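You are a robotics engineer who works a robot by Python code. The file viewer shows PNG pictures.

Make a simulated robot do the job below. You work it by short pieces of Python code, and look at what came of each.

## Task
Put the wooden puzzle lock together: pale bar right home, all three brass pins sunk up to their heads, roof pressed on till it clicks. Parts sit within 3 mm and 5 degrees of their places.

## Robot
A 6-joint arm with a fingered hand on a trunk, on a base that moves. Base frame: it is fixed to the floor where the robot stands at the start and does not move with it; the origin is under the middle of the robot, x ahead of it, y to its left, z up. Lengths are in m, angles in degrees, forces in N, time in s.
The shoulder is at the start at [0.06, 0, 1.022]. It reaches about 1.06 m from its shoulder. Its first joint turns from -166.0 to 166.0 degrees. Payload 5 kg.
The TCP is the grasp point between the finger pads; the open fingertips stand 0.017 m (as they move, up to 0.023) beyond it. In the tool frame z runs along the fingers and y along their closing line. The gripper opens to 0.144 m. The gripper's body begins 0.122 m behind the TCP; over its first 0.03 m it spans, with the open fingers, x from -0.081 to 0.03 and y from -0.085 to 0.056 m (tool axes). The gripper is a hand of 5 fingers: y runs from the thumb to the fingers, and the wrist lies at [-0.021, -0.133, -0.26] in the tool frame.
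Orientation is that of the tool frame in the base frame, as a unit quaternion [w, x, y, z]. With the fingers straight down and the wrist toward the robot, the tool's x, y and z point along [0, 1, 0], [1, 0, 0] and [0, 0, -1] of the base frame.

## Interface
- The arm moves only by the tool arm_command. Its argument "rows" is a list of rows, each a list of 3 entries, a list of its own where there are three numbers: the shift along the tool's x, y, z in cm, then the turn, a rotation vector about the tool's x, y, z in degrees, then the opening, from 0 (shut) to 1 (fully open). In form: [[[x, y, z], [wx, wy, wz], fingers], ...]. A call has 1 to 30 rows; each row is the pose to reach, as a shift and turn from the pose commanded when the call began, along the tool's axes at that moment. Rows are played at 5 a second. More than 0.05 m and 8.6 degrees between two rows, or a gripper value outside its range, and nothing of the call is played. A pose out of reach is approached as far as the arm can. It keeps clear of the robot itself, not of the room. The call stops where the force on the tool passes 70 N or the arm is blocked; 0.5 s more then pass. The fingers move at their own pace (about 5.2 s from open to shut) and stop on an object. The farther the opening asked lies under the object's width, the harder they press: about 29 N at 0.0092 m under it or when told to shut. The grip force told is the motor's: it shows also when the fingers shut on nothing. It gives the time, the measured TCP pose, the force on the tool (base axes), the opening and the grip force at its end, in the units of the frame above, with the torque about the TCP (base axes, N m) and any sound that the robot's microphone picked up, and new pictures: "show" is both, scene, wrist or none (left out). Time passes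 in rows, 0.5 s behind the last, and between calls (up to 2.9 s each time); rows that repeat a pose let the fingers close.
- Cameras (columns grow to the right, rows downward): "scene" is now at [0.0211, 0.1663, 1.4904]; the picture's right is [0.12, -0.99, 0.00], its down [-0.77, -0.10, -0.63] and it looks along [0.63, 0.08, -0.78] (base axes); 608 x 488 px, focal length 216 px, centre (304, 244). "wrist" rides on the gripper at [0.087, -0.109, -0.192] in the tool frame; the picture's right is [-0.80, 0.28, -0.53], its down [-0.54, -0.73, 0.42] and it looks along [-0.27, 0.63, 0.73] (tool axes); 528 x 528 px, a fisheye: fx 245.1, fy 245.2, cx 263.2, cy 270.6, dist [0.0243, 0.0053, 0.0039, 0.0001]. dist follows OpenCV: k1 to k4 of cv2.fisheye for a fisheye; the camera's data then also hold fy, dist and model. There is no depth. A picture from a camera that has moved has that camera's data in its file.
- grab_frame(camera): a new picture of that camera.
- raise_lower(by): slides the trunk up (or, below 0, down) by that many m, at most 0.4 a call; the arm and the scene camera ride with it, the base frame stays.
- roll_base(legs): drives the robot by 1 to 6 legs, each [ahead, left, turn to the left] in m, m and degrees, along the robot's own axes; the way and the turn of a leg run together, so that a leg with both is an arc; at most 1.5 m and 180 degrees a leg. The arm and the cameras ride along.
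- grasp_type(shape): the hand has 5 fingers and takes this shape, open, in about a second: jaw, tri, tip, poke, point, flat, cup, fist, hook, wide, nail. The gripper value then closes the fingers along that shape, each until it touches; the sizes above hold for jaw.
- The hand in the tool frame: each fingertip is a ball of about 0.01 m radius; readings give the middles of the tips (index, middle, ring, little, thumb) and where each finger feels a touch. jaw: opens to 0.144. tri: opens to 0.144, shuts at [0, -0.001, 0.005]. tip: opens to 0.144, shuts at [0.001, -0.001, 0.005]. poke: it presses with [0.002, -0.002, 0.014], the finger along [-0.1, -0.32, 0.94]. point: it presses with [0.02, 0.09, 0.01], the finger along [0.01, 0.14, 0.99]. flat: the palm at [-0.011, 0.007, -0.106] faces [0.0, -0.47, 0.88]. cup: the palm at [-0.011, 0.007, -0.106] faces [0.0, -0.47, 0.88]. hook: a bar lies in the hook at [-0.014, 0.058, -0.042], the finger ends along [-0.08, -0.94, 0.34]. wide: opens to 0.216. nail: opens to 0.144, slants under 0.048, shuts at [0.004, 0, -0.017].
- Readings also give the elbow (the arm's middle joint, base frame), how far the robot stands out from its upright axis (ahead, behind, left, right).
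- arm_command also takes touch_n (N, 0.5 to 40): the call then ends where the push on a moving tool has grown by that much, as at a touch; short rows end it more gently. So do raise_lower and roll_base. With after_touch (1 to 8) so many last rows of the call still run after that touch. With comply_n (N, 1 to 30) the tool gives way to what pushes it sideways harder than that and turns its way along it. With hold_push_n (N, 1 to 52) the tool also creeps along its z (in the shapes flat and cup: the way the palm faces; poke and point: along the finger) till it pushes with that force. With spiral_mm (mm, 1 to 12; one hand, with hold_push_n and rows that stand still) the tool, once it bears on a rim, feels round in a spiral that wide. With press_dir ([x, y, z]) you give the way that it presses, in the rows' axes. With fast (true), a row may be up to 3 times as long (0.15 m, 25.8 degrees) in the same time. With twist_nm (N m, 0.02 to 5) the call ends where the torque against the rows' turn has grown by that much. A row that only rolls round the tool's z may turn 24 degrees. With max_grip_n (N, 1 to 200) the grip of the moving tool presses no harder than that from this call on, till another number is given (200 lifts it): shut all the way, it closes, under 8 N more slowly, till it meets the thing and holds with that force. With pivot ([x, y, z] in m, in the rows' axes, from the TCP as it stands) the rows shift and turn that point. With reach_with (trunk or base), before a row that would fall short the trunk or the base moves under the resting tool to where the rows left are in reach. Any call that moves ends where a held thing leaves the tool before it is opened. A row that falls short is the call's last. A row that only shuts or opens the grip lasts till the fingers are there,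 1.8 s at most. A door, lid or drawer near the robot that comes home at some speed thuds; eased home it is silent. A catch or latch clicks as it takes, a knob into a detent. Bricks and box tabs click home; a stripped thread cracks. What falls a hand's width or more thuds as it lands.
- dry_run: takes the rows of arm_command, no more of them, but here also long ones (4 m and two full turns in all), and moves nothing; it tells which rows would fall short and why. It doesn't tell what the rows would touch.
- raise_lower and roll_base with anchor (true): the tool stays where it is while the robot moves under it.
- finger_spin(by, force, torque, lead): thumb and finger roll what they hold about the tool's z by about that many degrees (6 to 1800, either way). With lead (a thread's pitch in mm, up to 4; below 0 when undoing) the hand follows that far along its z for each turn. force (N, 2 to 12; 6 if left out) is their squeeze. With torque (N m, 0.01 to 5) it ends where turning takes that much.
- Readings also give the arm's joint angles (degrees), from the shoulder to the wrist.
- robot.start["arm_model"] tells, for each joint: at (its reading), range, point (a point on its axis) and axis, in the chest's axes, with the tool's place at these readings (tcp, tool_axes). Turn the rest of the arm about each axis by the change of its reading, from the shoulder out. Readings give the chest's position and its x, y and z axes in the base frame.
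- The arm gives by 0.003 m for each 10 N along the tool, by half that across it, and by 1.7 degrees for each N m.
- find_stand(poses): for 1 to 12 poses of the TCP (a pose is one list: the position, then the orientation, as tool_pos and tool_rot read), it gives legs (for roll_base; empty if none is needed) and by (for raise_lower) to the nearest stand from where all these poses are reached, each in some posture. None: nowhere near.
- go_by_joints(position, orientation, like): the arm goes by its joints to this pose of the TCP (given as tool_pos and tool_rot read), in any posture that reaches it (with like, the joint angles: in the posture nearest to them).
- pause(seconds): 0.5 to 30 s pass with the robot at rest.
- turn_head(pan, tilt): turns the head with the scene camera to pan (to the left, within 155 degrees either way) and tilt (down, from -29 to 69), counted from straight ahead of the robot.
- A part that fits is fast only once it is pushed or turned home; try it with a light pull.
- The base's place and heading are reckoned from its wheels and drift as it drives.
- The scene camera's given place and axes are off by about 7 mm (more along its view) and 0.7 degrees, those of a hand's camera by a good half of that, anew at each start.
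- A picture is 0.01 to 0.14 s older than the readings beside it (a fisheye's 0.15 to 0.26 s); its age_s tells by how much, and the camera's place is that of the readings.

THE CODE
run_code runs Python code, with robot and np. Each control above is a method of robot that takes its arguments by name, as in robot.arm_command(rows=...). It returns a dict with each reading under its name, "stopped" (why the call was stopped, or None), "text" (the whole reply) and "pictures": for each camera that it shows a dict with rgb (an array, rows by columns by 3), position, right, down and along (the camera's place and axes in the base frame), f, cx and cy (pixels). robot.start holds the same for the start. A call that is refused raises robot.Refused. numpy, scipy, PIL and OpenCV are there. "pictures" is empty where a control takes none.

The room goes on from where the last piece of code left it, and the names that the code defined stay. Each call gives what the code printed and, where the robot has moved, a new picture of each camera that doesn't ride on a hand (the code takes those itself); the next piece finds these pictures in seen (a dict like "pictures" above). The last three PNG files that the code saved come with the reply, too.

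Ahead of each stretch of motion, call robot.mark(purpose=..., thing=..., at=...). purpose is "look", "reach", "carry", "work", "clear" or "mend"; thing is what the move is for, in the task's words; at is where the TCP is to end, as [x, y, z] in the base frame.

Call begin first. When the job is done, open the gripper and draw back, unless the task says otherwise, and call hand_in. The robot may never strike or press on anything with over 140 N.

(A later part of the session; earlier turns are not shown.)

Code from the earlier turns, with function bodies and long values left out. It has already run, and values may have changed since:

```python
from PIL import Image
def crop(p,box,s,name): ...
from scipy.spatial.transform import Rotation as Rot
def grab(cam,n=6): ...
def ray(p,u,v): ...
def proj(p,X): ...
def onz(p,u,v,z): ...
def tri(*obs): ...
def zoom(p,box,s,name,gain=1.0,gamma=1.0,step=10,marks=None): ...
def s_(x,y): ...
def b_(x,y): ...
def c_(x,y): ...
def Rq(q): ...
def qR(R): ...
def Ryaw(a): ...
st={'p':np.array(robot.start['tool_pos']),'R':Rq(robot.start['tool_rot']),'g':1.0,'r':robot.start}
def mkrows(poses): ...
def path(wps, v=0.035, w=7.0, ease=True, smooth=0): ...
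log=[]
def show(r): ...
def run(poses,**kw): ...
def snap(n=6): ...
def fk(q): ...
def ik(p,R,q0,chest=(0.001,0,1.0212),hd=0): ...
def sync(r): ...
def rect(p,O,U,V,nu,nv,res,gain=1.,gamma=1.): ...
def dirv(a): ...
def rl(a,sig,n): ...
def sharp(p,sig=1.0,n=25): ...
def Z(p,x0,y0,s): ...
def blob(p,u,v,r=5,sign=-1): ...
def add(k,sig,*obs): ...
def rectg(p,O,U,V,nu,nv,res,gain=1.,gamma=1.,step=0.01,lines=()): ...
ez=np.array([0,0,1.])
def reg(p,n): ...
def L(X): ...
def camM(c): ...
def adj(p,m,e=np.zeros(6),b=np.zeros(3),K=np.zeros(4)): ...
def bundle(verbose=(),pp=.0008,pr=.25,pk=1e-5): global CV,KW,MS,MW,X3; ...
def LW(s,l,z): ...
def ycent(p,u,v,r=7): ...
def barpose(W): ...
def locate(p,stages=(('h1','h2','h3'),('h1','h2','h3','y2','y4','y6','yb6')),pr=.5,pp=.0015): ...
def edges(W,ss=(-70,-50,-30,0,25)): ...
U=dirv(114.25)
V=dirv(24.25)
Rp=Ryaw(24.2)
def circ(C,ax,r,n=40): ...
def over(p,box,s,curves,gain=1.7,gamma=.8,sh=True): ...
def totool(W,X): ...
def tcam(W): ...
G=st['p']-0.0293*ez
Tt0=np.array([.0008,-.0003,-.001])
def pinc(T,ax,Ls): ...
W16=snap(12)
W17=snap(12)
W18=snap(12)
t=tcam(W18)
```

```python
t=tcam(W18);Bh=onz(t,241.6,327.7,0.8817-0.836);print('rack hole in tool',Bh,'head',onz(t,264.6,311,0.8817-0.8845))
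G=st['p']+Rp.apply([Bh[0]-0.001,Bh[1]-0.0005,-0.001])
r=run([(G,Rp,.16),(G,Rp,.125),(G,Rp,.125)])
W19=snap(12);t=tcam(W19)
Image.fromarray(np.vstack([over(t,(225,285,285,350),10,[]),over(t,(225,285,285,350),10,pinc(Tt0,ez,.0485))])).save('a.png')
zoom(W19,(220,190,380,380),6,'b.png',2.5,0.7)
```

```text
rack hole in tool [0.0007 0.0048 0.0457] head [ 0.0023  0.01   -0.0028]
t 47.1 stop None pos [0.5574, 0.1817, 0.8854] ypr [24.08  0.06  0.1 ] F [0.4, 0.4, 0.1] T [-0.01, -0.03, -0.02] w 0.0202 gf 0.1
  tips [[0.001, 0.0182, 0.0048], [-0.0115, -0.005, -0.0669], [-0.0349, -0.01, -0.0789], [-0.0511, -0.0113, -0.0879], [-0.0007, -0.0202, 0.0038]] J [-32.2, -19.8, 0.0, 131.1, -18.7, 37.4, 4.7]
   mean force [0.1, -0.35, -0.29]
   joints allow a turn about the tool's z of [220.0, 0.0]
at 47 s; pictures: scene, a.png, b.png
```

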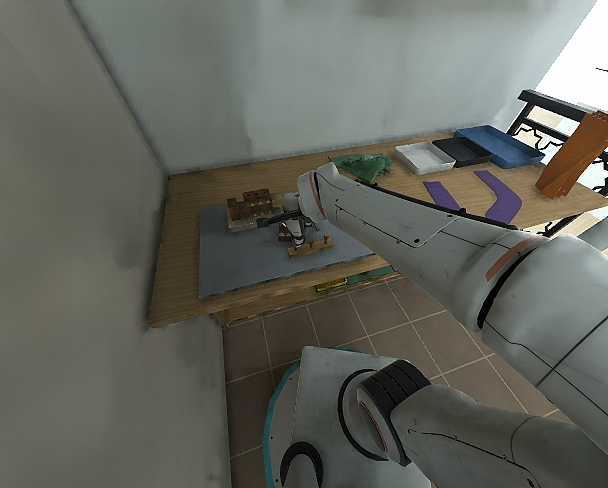

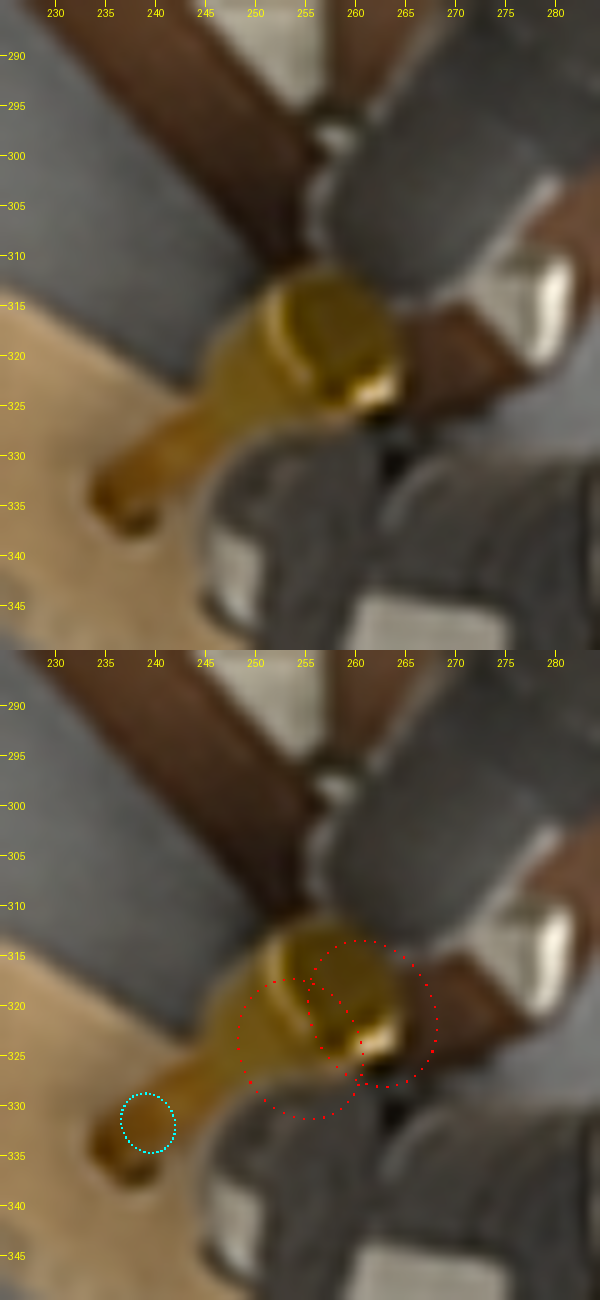

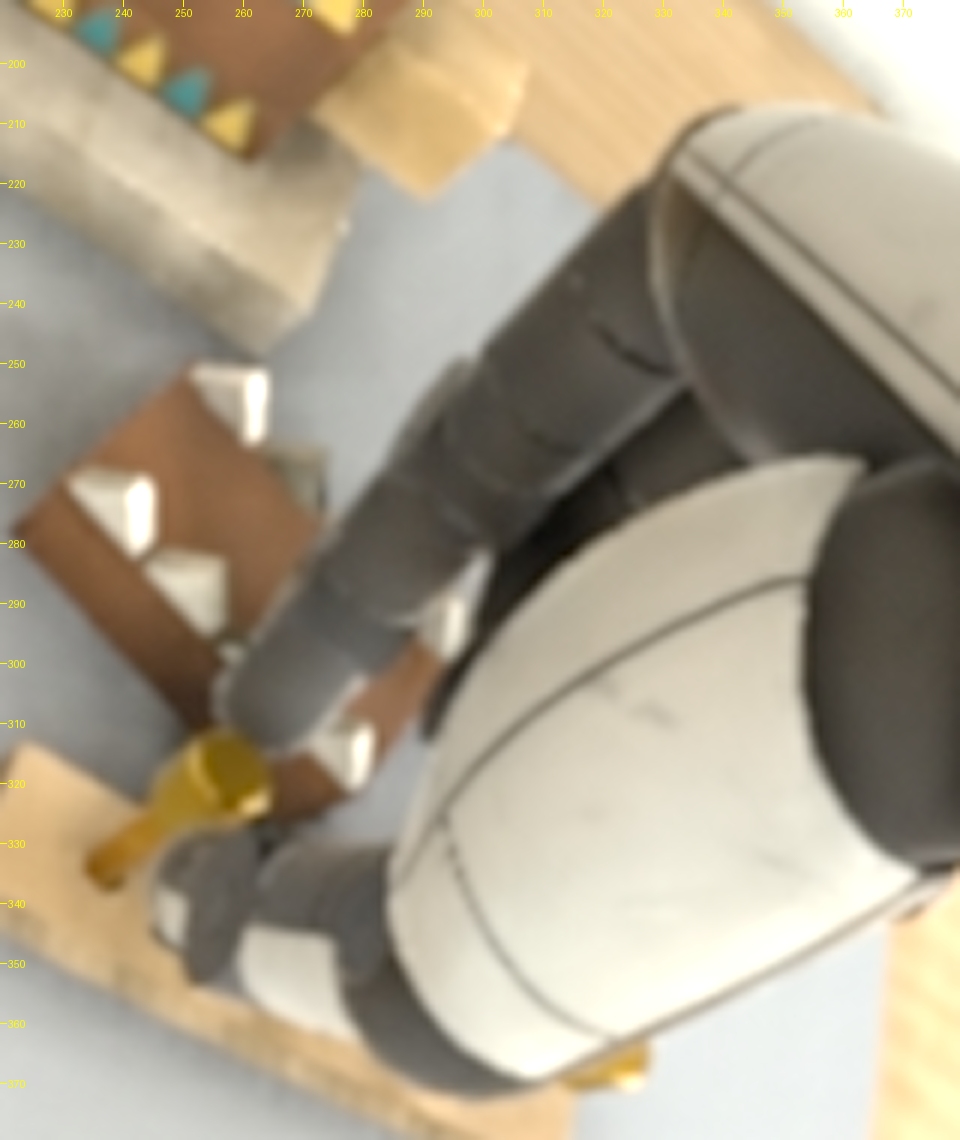

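```python
t=tcam(W19);Bh=onz(t,236.6,334.2,0.8850-0.836);print('rack hole in tool',Bh,'head',onz(t,258,318.2,0.8850-0.8845))
G=st['p']+Rp.apply([Bh[0]-0.0005,Bh[1]-0.0002,0.0012])
robot.mark(purpose='reach',thing='brass pin',at=G.tolist())
r=run([(G,Rp,.125),(G,Rp,.125),(G,Rp,.06),(G,Rp,.06)],max_grip_n=6)
W20=snap(12);t=tcam(W20)
Image.fromarray(np.vstack([over(t,(225,295,285,345),12,[]),over(t,(225,295,285,345),12,pinc(Tt0,ez,.0485))])).save('a.png')
```

```text
rack hole in tool [ 0.0023 -0.0039  0.049 ] head [0.005  0.0009 0.0005]
t 49.0 stop None pos [0.5532, 0.1813, 0.8827] ypr [24.08  0.06  0.1 ] F [-0.1, 0.1, 0.6] T [0.01, 0.02, 0.0] w 0.0121 gf 3.2
  tips [[0.0001, 0.0139, 0.0055], [-0.0118, -0.0062, -0.075], [-0.0358, -0.0095, -0.086], [-0.0525, -0.0102, -0.0937], [-0.0001, -0.0168, 0.0039]] J [-32.7, -20.4, 0.0, 131.7, -19.2, 37.5, 5.4]
   mean force [0.06, -0.12, 0.11]
   touch [[0.0027, 0.0059, 0.0049], None, None, None, [0.0026, -0.0075, 0.0041]]
   joints allow a turn about the tool's z of [210.0, 0.0]
at 49 s; pictures: scene, a.png
```

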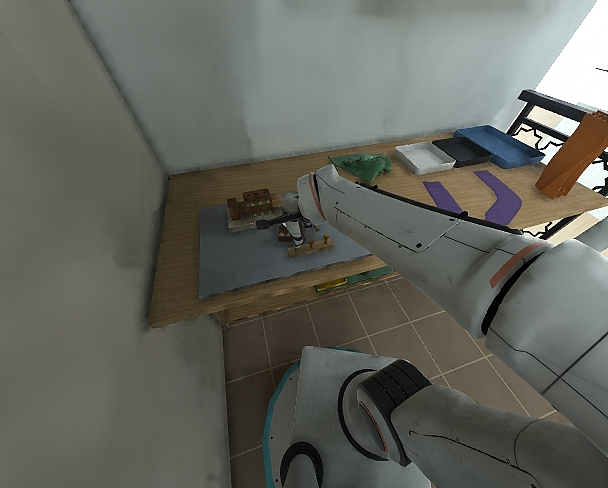

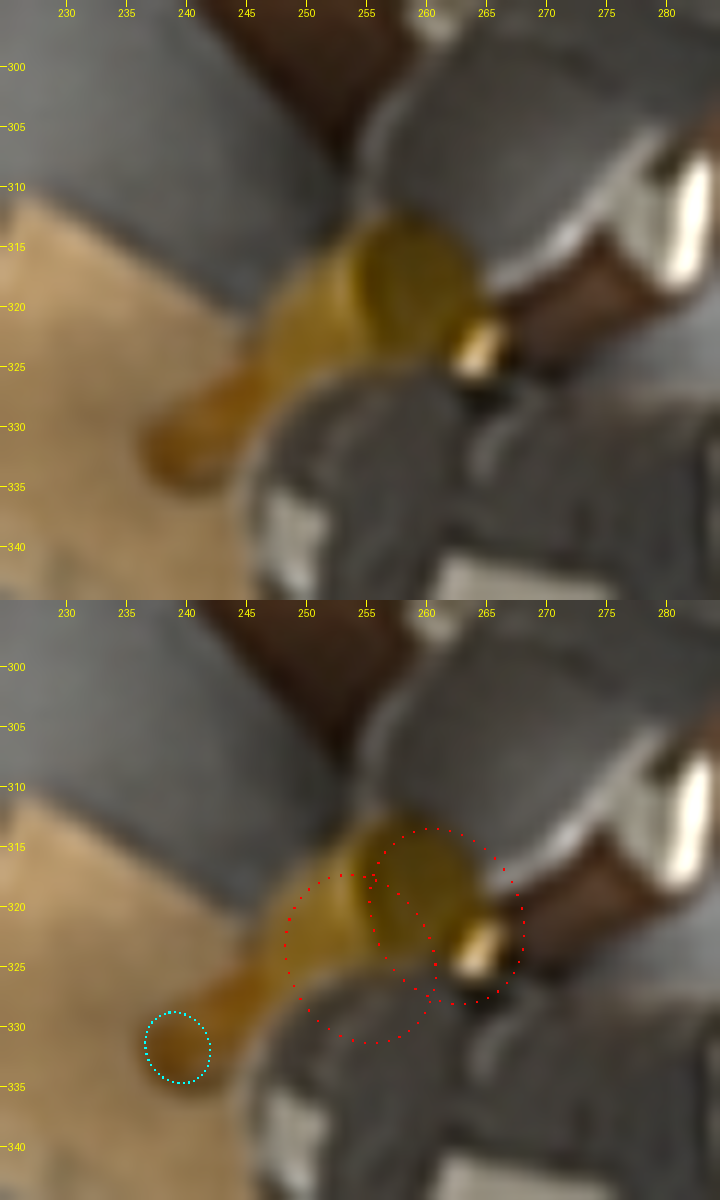

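```python
G2=G-0.003*U
PH=X3['h2']-0.004*U+0.001*V;PH[2]=0.9915
robot.mark(purpose='carry',thing='brass pin',at=PH.tolist())
ps=[(G-0.0015*U,Rp,.06),(G2,Rp,.06),(G2+.001*ez,Rp,0),(G2+.004*ez,Rp,0),(G2+.010*ez,Rp,0),(G2+.018*ez,Rp,0),(G2+.027*ez,Rp,0)]
r=run(ps,touch_n=6)
W21=snap(10);t=tcam(W21)
Image.fromarray(np.vstack([over(t,(220,300,280,345),14,[]),over(t,(220,300,280,345),14,pinc(Tt0+[.003,0,0],ez,.065))])).save('a.png')
```

```text
t 51.2 stop None pos [0.5533, 0.1789, 0.9109] ypr [24.08  0.06  0.1 ] F [0.2, 0.9, 0.9] T [0.0, -0.02, 0.01] w 0.0108 gf 5.5
  tips [[0.0023, 0.0144, 0.0053], [-0.0119, -0.0027, -0.0819], [-0.0361, -0.0059, -0.0926], [-0.0519, -0.0085, -0.0983], [-0.0001, -0.0168, 0.0039]] J [-32.2, -21.7, 0.0, 128.9, -19.0, 42.2, 2.2]
   touch [[0.0041, 0.0059, 0.006], None, None, None, [0.0028, -0.008, 0.004]]
   joints allow a turn about the tool's z of [220.0, 0.0]
at 51 s; pictures: scene, a.png
```

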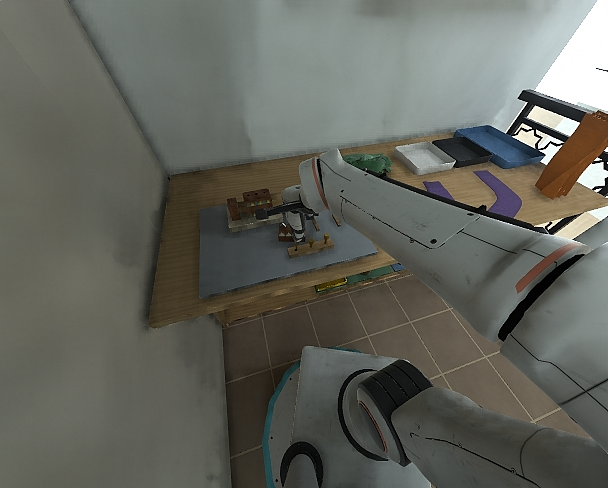

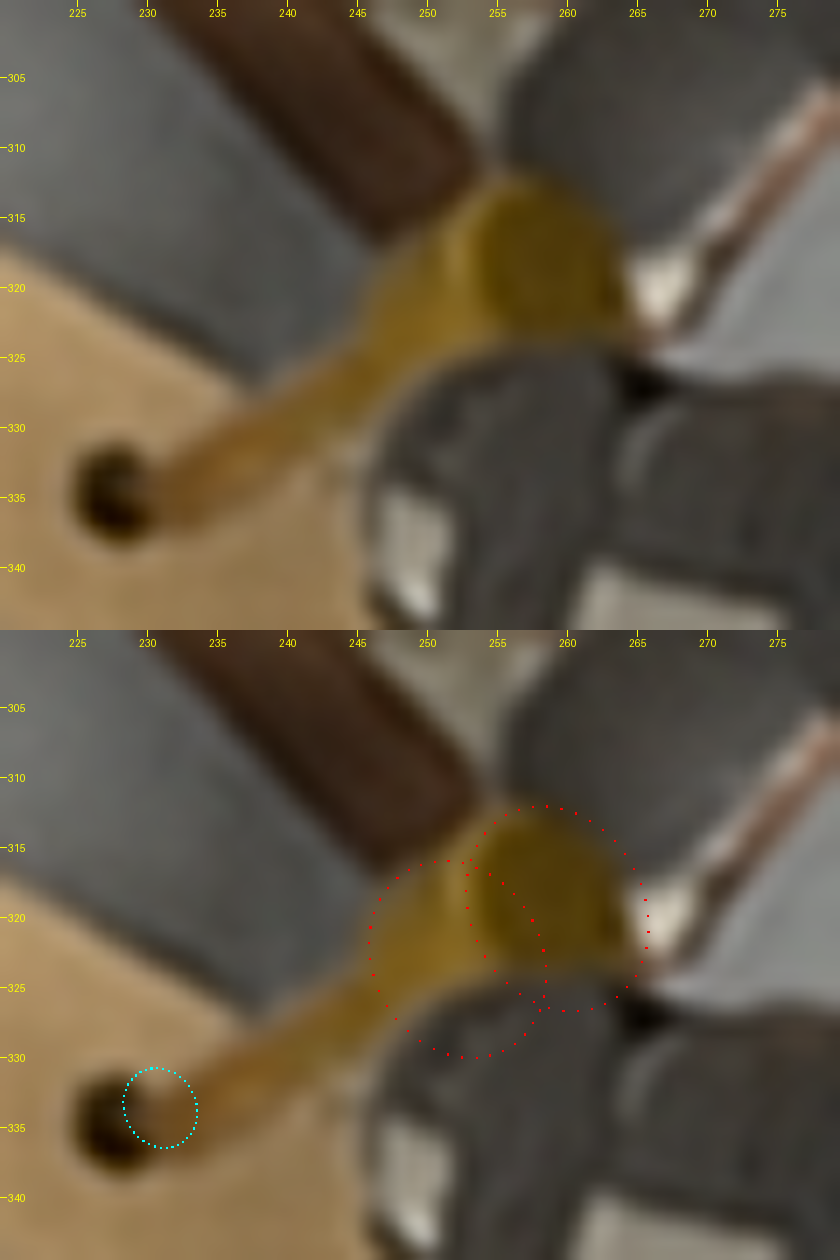

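```python
PH=X3['h2']-0.003*U+0.001*V;PH[2]=0.9935
p0=st['p']
mid=p0+(PH-p0)*0.45;mid[2]=0.995
r=run(path([(p0+.025*ez,Rp,0),(mid,Rp,0),(PH+.005*ez-.015*dirv(46),Rp,0),(PH,Rp,0)],v=0.025,smooth=1.5))
W22=snap(16);t=tcam(W22)
Image.fromarray(np.vstack([over(t,(215,305,275,350),14,[],gain=2),over(t,(215,305,275,350),14,pinc(Tt0+[.003,0,0],ez,.065),gain=2)])).save('a.png')
zoom(W22,(130,260,310,400),6,'b.png',1.7,0.85)
```

```text
t 55.1 stop None pos [0.7095, 0.3351, 0.9941] ypr [24.08 -0.32  0.35] F [-1.0, -0.4, -0.4] T [-0.04, 0.01, 0.0] w 0.0105 gf 6.1
  tips [[0.0023, 0.0144, 0.0053], [-0.0119, -0.0027, -0.0819], [-0.0361, -0.0059, -0.0926], [-0.0519, -0.0085, -0.0983], [-0.0001, -0.0168, 0.0039]] J [-37.5, 11.9, 0.0, 82.8, -25.7, 57.4, 2.5]
   touch [[0.0042, 0.0065, 0.0057], None, None, None, [0.0027, -0.0082, 0.004]]
   joints allow a turn about the tool's z of [80.0, -90.0]
at 55 s; pictures: scene, a.png, b.png
```

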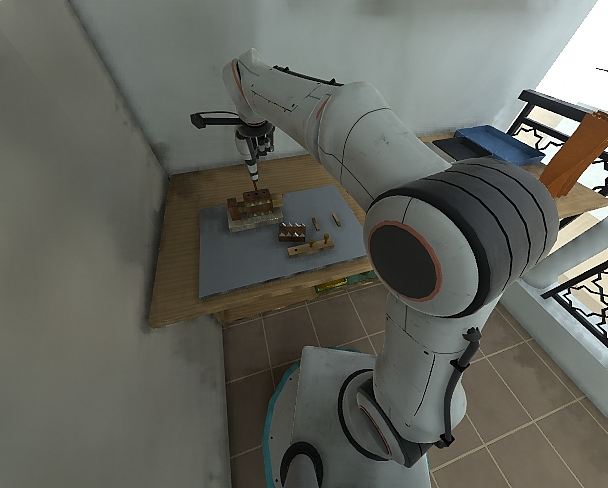

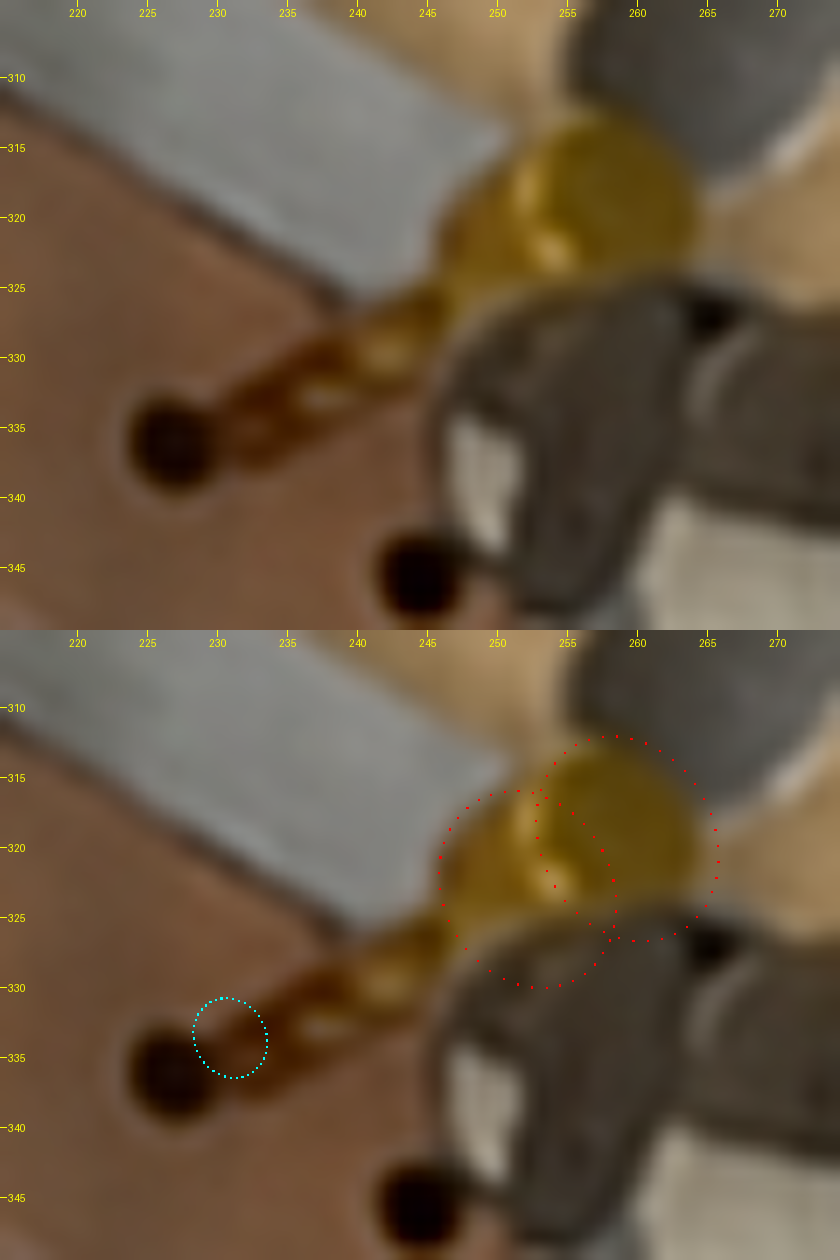

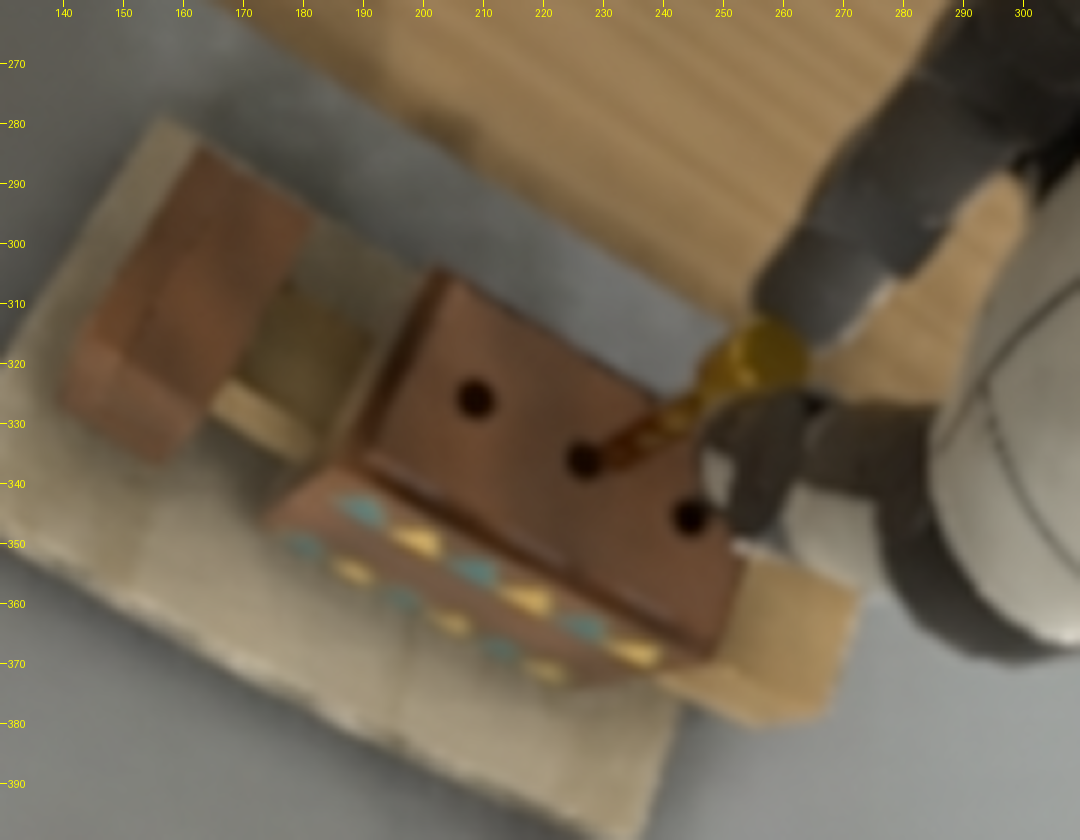

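```python
def ony(p,u,v,y):
    o,d=ray(p,u,v);return o+d*(y-o[1])/d[1]
t21=tcam(W21)
print('rack hole',onz(t21,*blob(W21,227.8,334.8,5.5)[1:],0.0745),onz(t21,228.0,334.8,0.0745))
hs=[blob(W22,*uv,5)[1:] for uv in((208.7,326),(227,336.2),(244.4,345.7))];print(hs)
for z in(.072,.0736,.075): H=np.array([onz(t,*uv,z) for uv in hs]);print(z,H[1],(H[0]+H[2])/2,np.linalg.norm(H[0]-H[2]))
print('head',ony(t,258,319,-0.0009),onz(t,258,319,-.001))
for z in (.060,.062,.064,.066): print('tip',onz(t,231.7,334.9,z))
S22=grab('scene',16);s=adj(S22,MS)
Image.fromarray(over(s,(240,165,272,205),25,[(np.array([X3[k] for k in('h1','h2','h3')]),'cyan'),(X3['h2']+np.linspace(0,.075,16)[:,None]*ez,'red')],sh=False,gain=1.5)).save('a.png')
```

```text
rack hole [0.0019 0.0014 0.0745] [0.0033 0.0009 0.0745]
[(np.float64(208.78136150193325), np.float64(326.1105212906111)), (np.float64(227.89634435194867), np.float64(336.13167186021286)), (np.float64(244.9711619980695), np.float64(345.3861335148907))]
0.072 [ 0.0036 -0.0018  0.072 ] [ 0.0043 -0.0022  0.072 ] 0.05226158325113036
0.0736 [ 0.0031 -0.0011  0.0736] [ 0.0038 -0.0015  0.0736] 0.0525723166490603
0.075 [ 0.0026 -0.0005  0.075 ] [ 0.0034 -0.001   0.075 ] 0.052844208372249006
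head [ 0.0055 -0.0009 -0.0012] [ 0.0054 -0.0008 -0.001 ]
tip [ 0.0037 -0.003   0.06  ]
tip [ 0.003  -0.0021  0.062 ]
tip [ 0.0023 -0.0013  0.064 ]
tip [ 0.0017 -0.0004  0.066 ]
at 55 s; pictures: a.png
```

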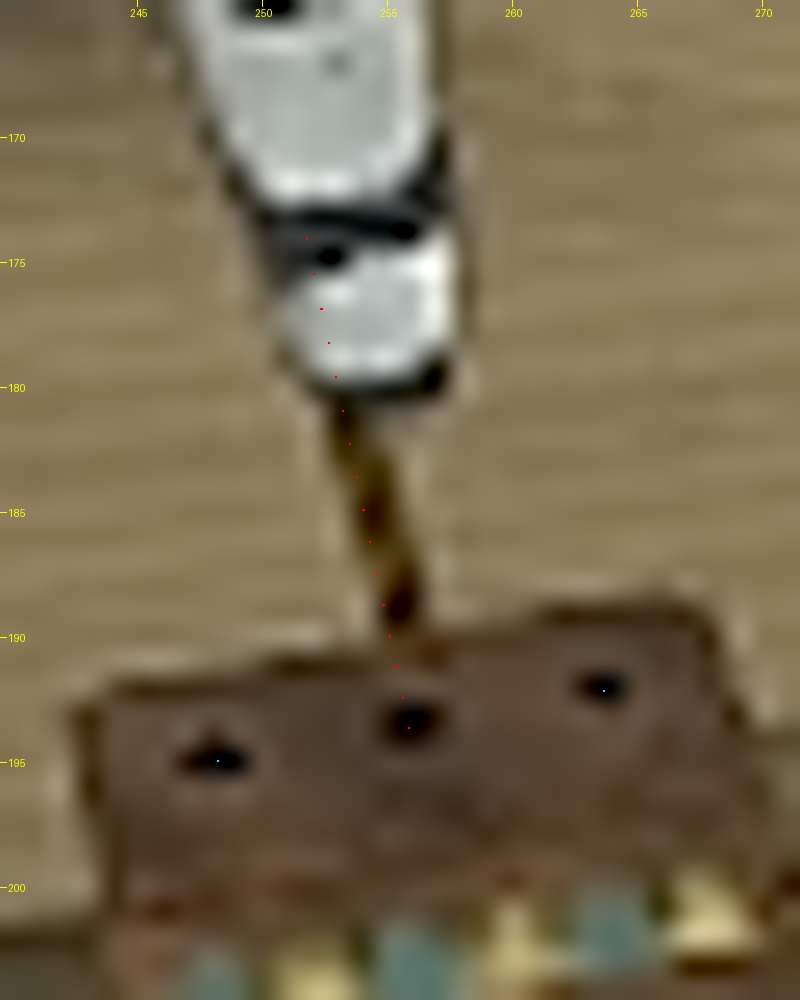

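```python
def insert(head,tip,hole,zend=0.0165,touch=2.5):
    ax=(tip-head)/np.linalg.norm(tip-head)
    down=st['R'].inv().apply([0,0,-1.])
    rv=np.cross(ax,down);Rn=st['R']*Rot.from_rotvec(rv)
    Hw=st['p']+st['R'].apply(hole);h0=(st['p']+st['R'].apply(tip))[2]-Hw[2]
    hend=zend-tip[2]
    hs=[h0-.001,h0-.003]
    while hs[-1]>-0.004: hs.append(hs[-1]-.0025)
    while hs[-1]>hend+.006: hs.append(hs[-1]-.005)
    hs+=[(hs[-1]+2*hend)/3,hend]
    ps=[(Hw+h*ez-Rn.apply(tip),Rn,0) for h in hs]
    robot.mark(purpose='carry',thing='brass pin',at=ps[-1][0].tolist())
    print('turn',np.degrees(rv),len(ps),ps[-1][0])
    st['goal']=ps[-1]
    return run(ps,touch_n=touch)
r=insert(np.array([.0054,-.0009,-.001]),np.array([.0022,-.0012,.064]),np.array([.0042,-.0015,.0733]))
W23=snap(12)
zoom(W23,(160,240,320,400),6,'b.png',1.7,0.85)
```

```text
turn [-0.2641  2.8173  0.    ] 17 [0.7075 0.3366 0.9365]
t 59.0 stop None pos [0.7087, 0.3345, 0.9371] ypr [23.92 -0.29  2.92] F [0.0, -0.6, -0.9] T [0.02, -0.04, 0.01] w 0.0079 gf 5.9
  tips [[0.0028, 0.0127, 0.0065], [-0.0116, -0.0044, -0.0828], [-0.036, -0.0057, -0.0929], [-0.0532, -0.0071, -0.1], [0.0008, -0.017, 0.0049]] J [-36.2, 11.9, 0.0, 91.0, -20.1, 46.6, 5.3]
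   touch [[0.0037, 0.0057, 0.006], None, None, None, [0.0039, -0.0089, 0.0047]]
   joints allow a turn about the tool's z of [100.0, -110.0]
at 59 s; pictures: scene, b.png
```

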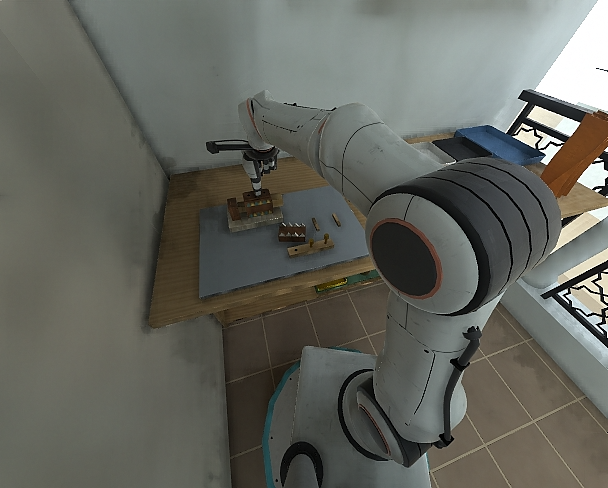

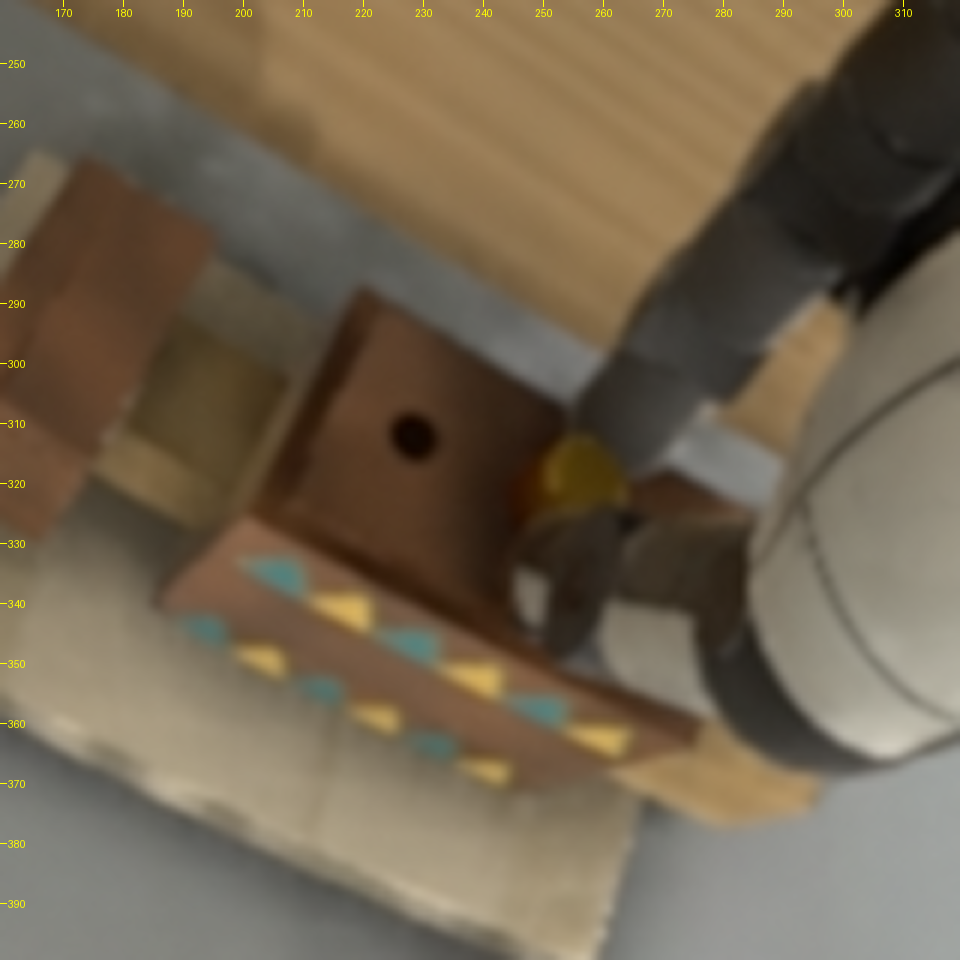

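```python
def release(o=.145):
    p0=st['p'].copy();R=st['R']
    robot.mark(purpose='clear',thing='brass pin',at=(p0+.025*ez).tolist())
    return run([(p0,R,o),(p0,R,o),(p0+.003*ez,R,o),(p0+.010*ez,R,o),(p0+.019*ez,R,o),(p0+.025*ez,R,o)])
r=release()
W24=snap(12)
c=locate(W24,stages=(('h1',),('h1','y2','y4','y6','yb6')))
def seat(c,ks): return sum([[(circ(X3[k]+.014*ez,ez,.007),'red'),(circ(X3[k],ez,.007),'cyan')] for k in ks],[])
Image.fromarray(np.vstack([over(c,(205,300,275,350),12,[],gain=2),over(c,(205,300,275,350),12,seat(c,['h2']),gain=2)])).save('a.png')
OFF=np.array([.0013,-.0012,0])
PP=X3['pinR']+[0,0,0.026]+[.0012,0,0]-OFF
robot.mark(purpose='reach',thing='brass pin',at=PP.tolist())
p0=st['p'];
r=run(path([(p0+(PP-p0)*[.3,.3,0]+.004*ez,Rp,.145),(PP+[.006,.012,.014],Rp,.145),(PP,Rp,.145)],v=0.03,smooth=1.5))
W25=snap(12);t=tcam(W25)
zt=r['tool_pos'][2]-X3['pinR'][2]
Image.fromarray(np.vstack([over(t,(220,300,280,345),14,[]),over(t,(220,300,280,345),14,pinc(np.array([0,0,zt]),ez,X3['pinR'][2]-.836))])).save('b.png')
```

```text
t 61.5 stop None pos [0.7069, 0.3338, 0.962] ypr [23.91 -0.45  2.89] F [-0.5, -0.1, -0.3] T [0.0, 0.01, -0.02] w 0.0183 gf 0.0
  tips [[0.0011, 0.0216, 0.0062], [-0.0119, -0.0054, -0.0667], [-0.0352, -0.0102, -0.0797], [-0.0517, -0.0123, -0.089], [0.0005, -0.0218, 0.0048]] J [-36.2, 11.2, 0.0, 88.4, -20.8, 50.5, 3.6]
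   joints allow a turn about the tool's z of [90.0, -100.0]
locate [-0.0006  0.0011  0.0003] [0.2075 0.2088 0.1148] [ 0.1  0.  -0.3 -0.  -0.2 -0.1  0.2 -0.   0.1  0.1]
t 65.0 stop None pos [0.5945, 0.0899, 0.9007] ypr [23.92 -0.25  0.03] F [0.3, 0.4, 0.1] T [-0.01, -0.02, 0.02] w 0.0183 gf 0.2
  tips [[0.0011, 0.0216, 0.0062], [-0.0119, -0.0054, -0.0667], [-0.0352, -0.0102, -0.0797], [-0.0517, -0.0123, -0.089], [0.0005, -0.0218, 0.0048]] J [-14.0, -21.1, 0.0, 129.8, 0.3, 40.5, -27.2]
   joints allow a turn about the tool's z of [0.0, -110.0]
at 65 s; pictures: scene, a.png, b.png
```

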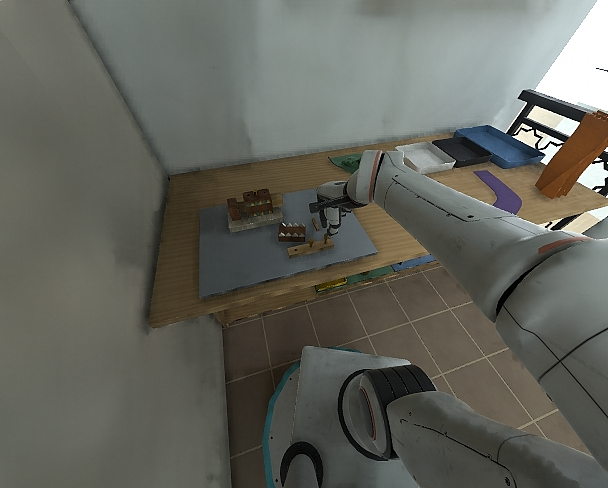

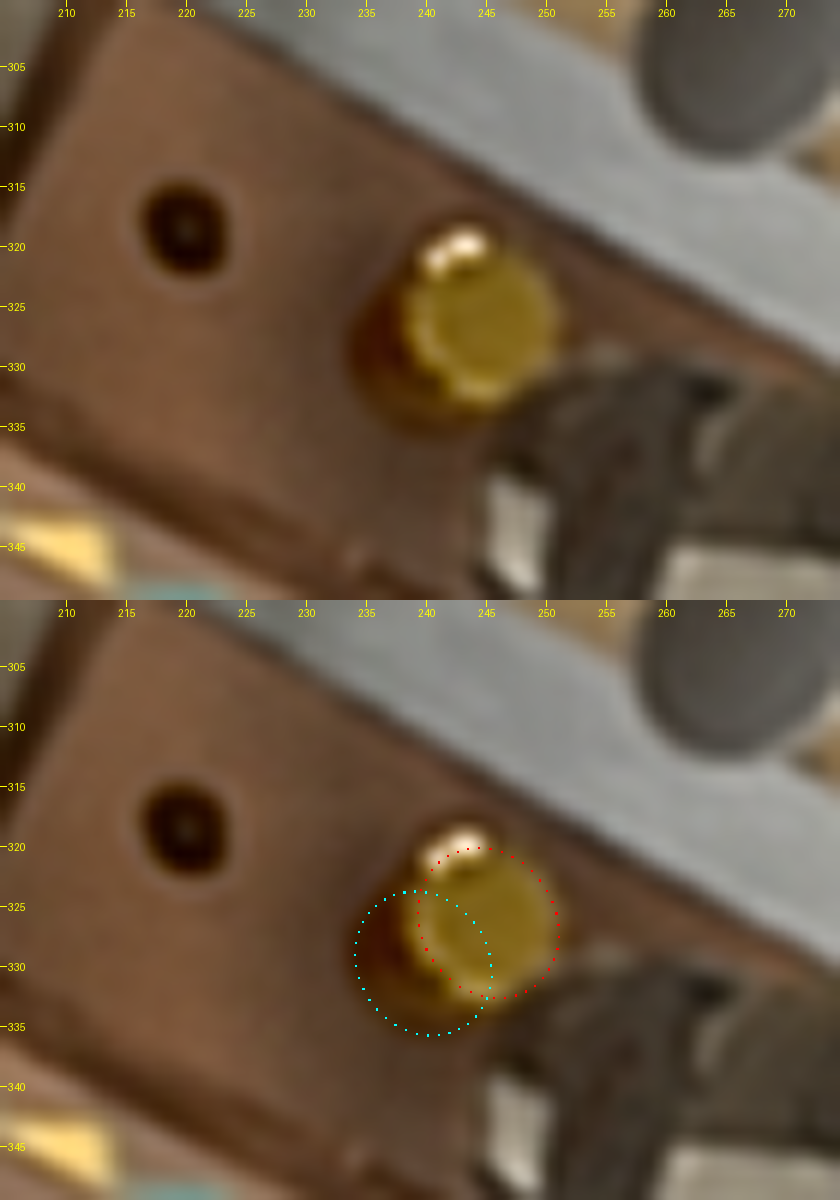

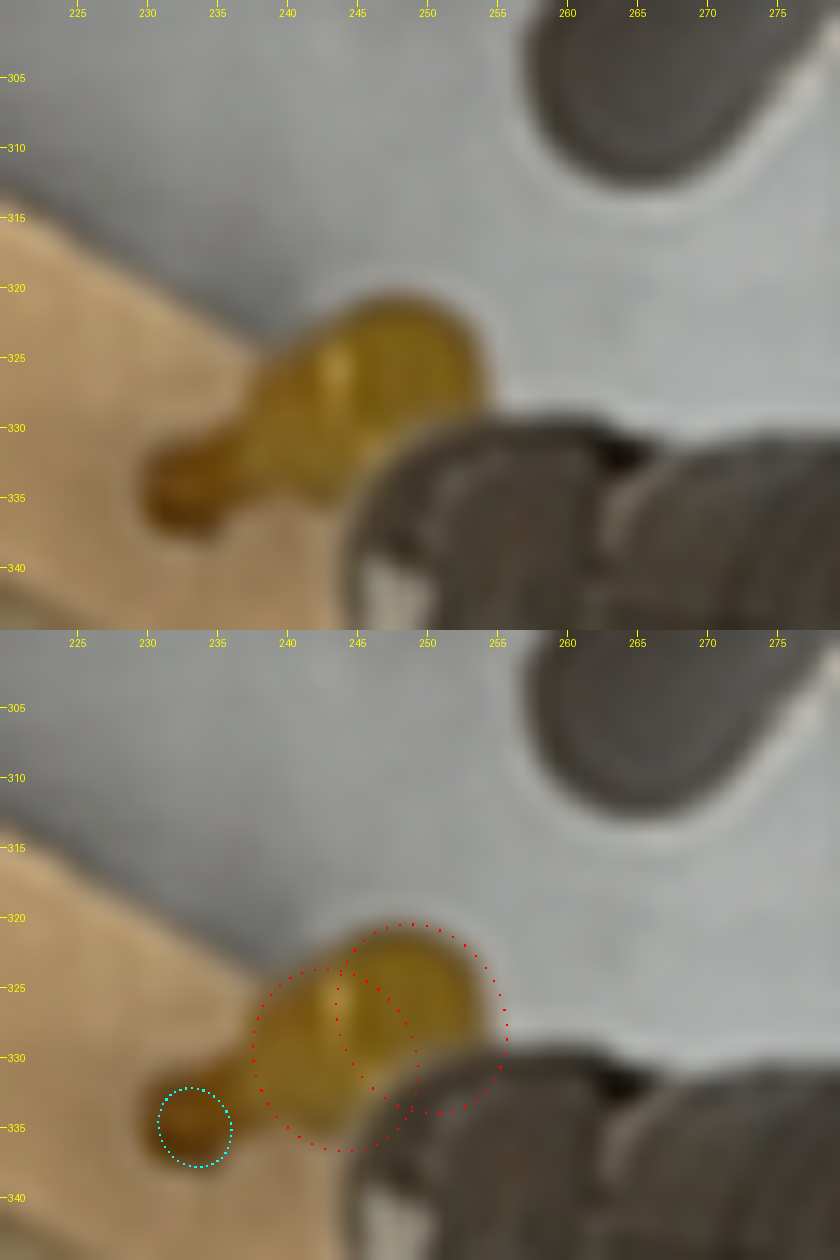

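```python
def pinch(T):
    G=st['p']+st['R'].apply(T-np.array([.0005,-.0005,-.001]))
    robot.mark(purpose='reach',thing='brass pin',at=G.tolist())
    return run([(G+h*ez,Rp,.145) for h in (.021,.014,.007,.002,0)]+[(G,Rp,.06),(G,Rp,.06)],max_grip_n=6)
T=onz(t,248.5,326.8,zt);print(T)
r=pinch(T)
W26=snap(10);t=tcam(W26)
def pinc(T,ax,Ls): ax=np.array(ax,float)/np.linalg.norm(ax);return [(circ(T,ax,.007),'red'),(circ(T+.014*ax,ax,.007),'red'),(circ(T+Ls*ax,ax,.0035),'cyan')]
Image.fromarray(np.vstack([over(t,(225,295,285,345),12,[]),over(t,(225,295,285,345),12,pinc(Tt0,ez,.040))])).save('a.png')
```

```text
[ 0.0015 -0.0003  0.0249]
t 67.6 stop None pos [0.5937, 0.0921, 0.8751] ypr [23.92 -0.25  0.03] F [0.5, 0.3, 0.2] T [-0.01, 0.02, -0.02] w 0.0111 gf 5.7
  tips [[0.0006, 0.0147, 0.0062], [-0.0123, -0.0052, -0.0766], [-0.0353, -0.0098, -0.087], [-0.0515, -0.0095, -0.096], [0.0001, -0.0167, 0.0035]] J [-14.3, -20.0, 0.0, 132.7, 2.4, 35.8, -26.8]
   mean force [-0.11, -0.26, -0.06]
   touch [[-0.0002, 0.0069, 0.0056], None, None, None, [-0.0005, -0.0085, 0.0031]]
   joints allow a turn about the tool's z of [0.0, 0.0]
at 68 s; pictures: scene, a.png
```

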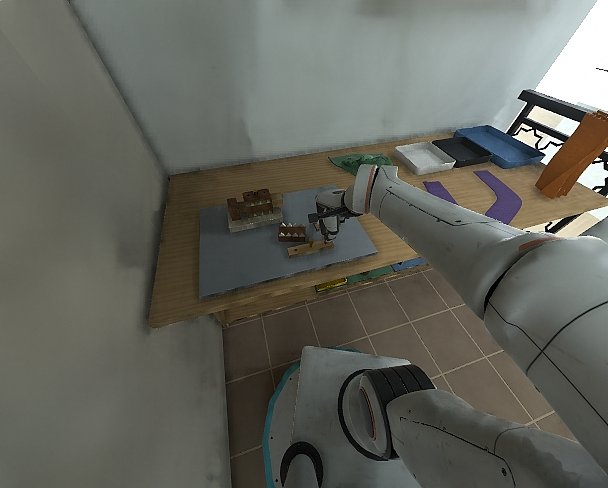

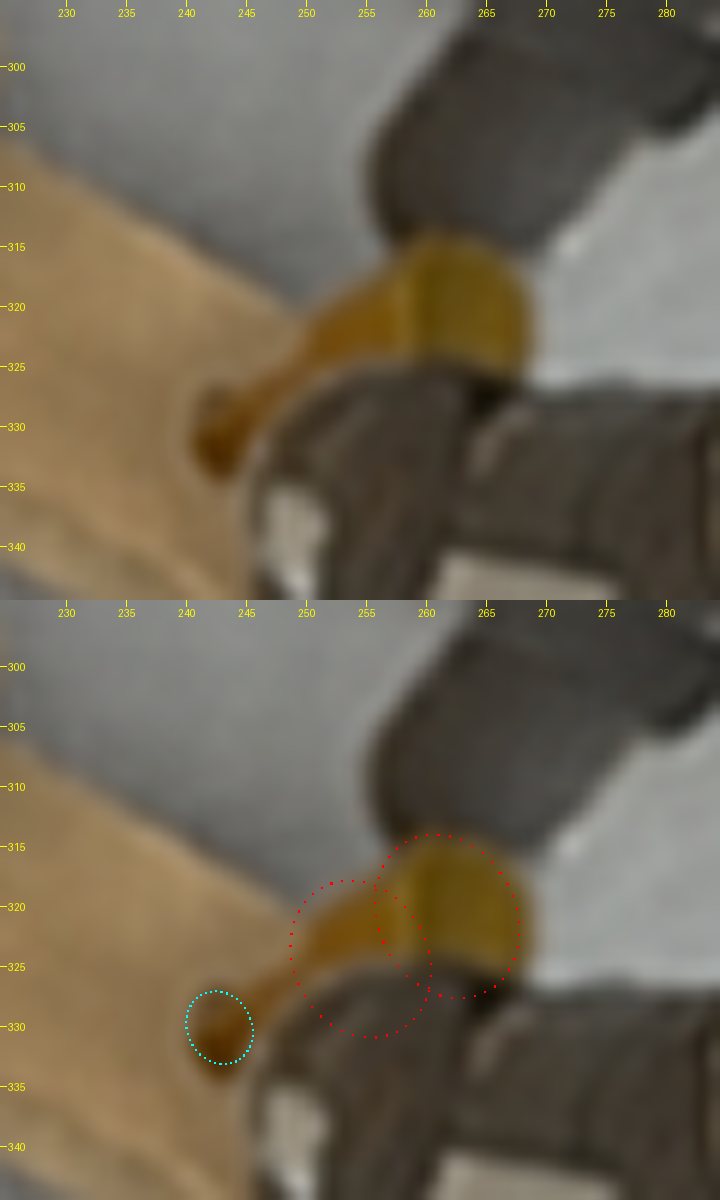

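```python
def carry(k,Lp):
    PH=X3[k]-np.array([.0015,-.0022,0])+0.001*V;PH[2]=0.9205+Lp+.008
    robot.mark(purpose='carry',thing='brass pin',at=PH.tolist())
    p0=st['p'].copy();g=.06
    up=[(p0+h*ez,Rp,g) for h in(.002,.007,.014,.023)]
    st['p']=up[-1][0];st['g']=g
    mid=p0+(PH-p0)*0.45;mid[2]=PH[2]+.015
    ps=path([(p0+.045*ez,Rp,g),(mid,Rp,g),(PH+.018*ez-.008*V,Rp,g),(PH,Rp,g)],v=0.026,smooth=1.0)
    st['p']=p0
    return run(up+ps)
r=carry('h1',.0555)
W27=snap(16);t=tcam(W27)
Image.fromarray(np.vstack([over(t,(215,305,275,350),14,[],gain=2),over(t,(215,305,275,350),14,pinc(np.array([0,-.0008,-.001]),ez,.0565),gain=2)])).save('a.png')
c=locate(W27,stages=(('h1',),('y2','y4','y6','yb6')))
def c2t(c,t,X): return t['position']+camM(t)@camM(c).T@(X-c['position'])
print(c2t(c,t,X3['h1']))
S27=grab('scene',16);s=adj(S27,MS)
Image.fromarray(over(s,(235,165,272,205),25,[(np.array([X3[k] for k in('h1','h2','h3')]),'cyan'),(X3['h1']+np.linspace(0,.075,16)[:,None]*ez,'red')],sh=False,gain=1.5)).save('b.png')
```

```text
t 72.1 stop None pos [0.6957, 0.3623, 0.9834] ypr [23.92 -0.19  0.12] F [0.0, 0.3, -0.4] T [0.01, -0.01, 0.0] w 0.0101 gf 4.7
  tips [[0.0006, 0.0147, 0.0062], [-0.0119, -0.0022, -0.0813], [-0.035, -0.0064, -0.092], [-0.0514, -0.008, -0.099], [0.0001, -0.0167, 0.0035]] J [-40.9, 13.3, 0.0, 82.6, -28.6, 57.1, 7.3]
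   touch [[0.0008, 0.0072, 0.0062], None, None, None, [-0.0013, -0.0084, 0.004]]
   joints allow a turn about the tool's z of [80.0, -100.0]
locate [-0.0001  0.0003 -0.0008] [-0.028   0.2839  0.2335] [ -0.    0.    0.1   0.1 -12.2  -2.1   0.2   0.2]
[-0.0013 -0.0004  0.0625]
at 72 s; pictures: scene, a.png, b.png
```

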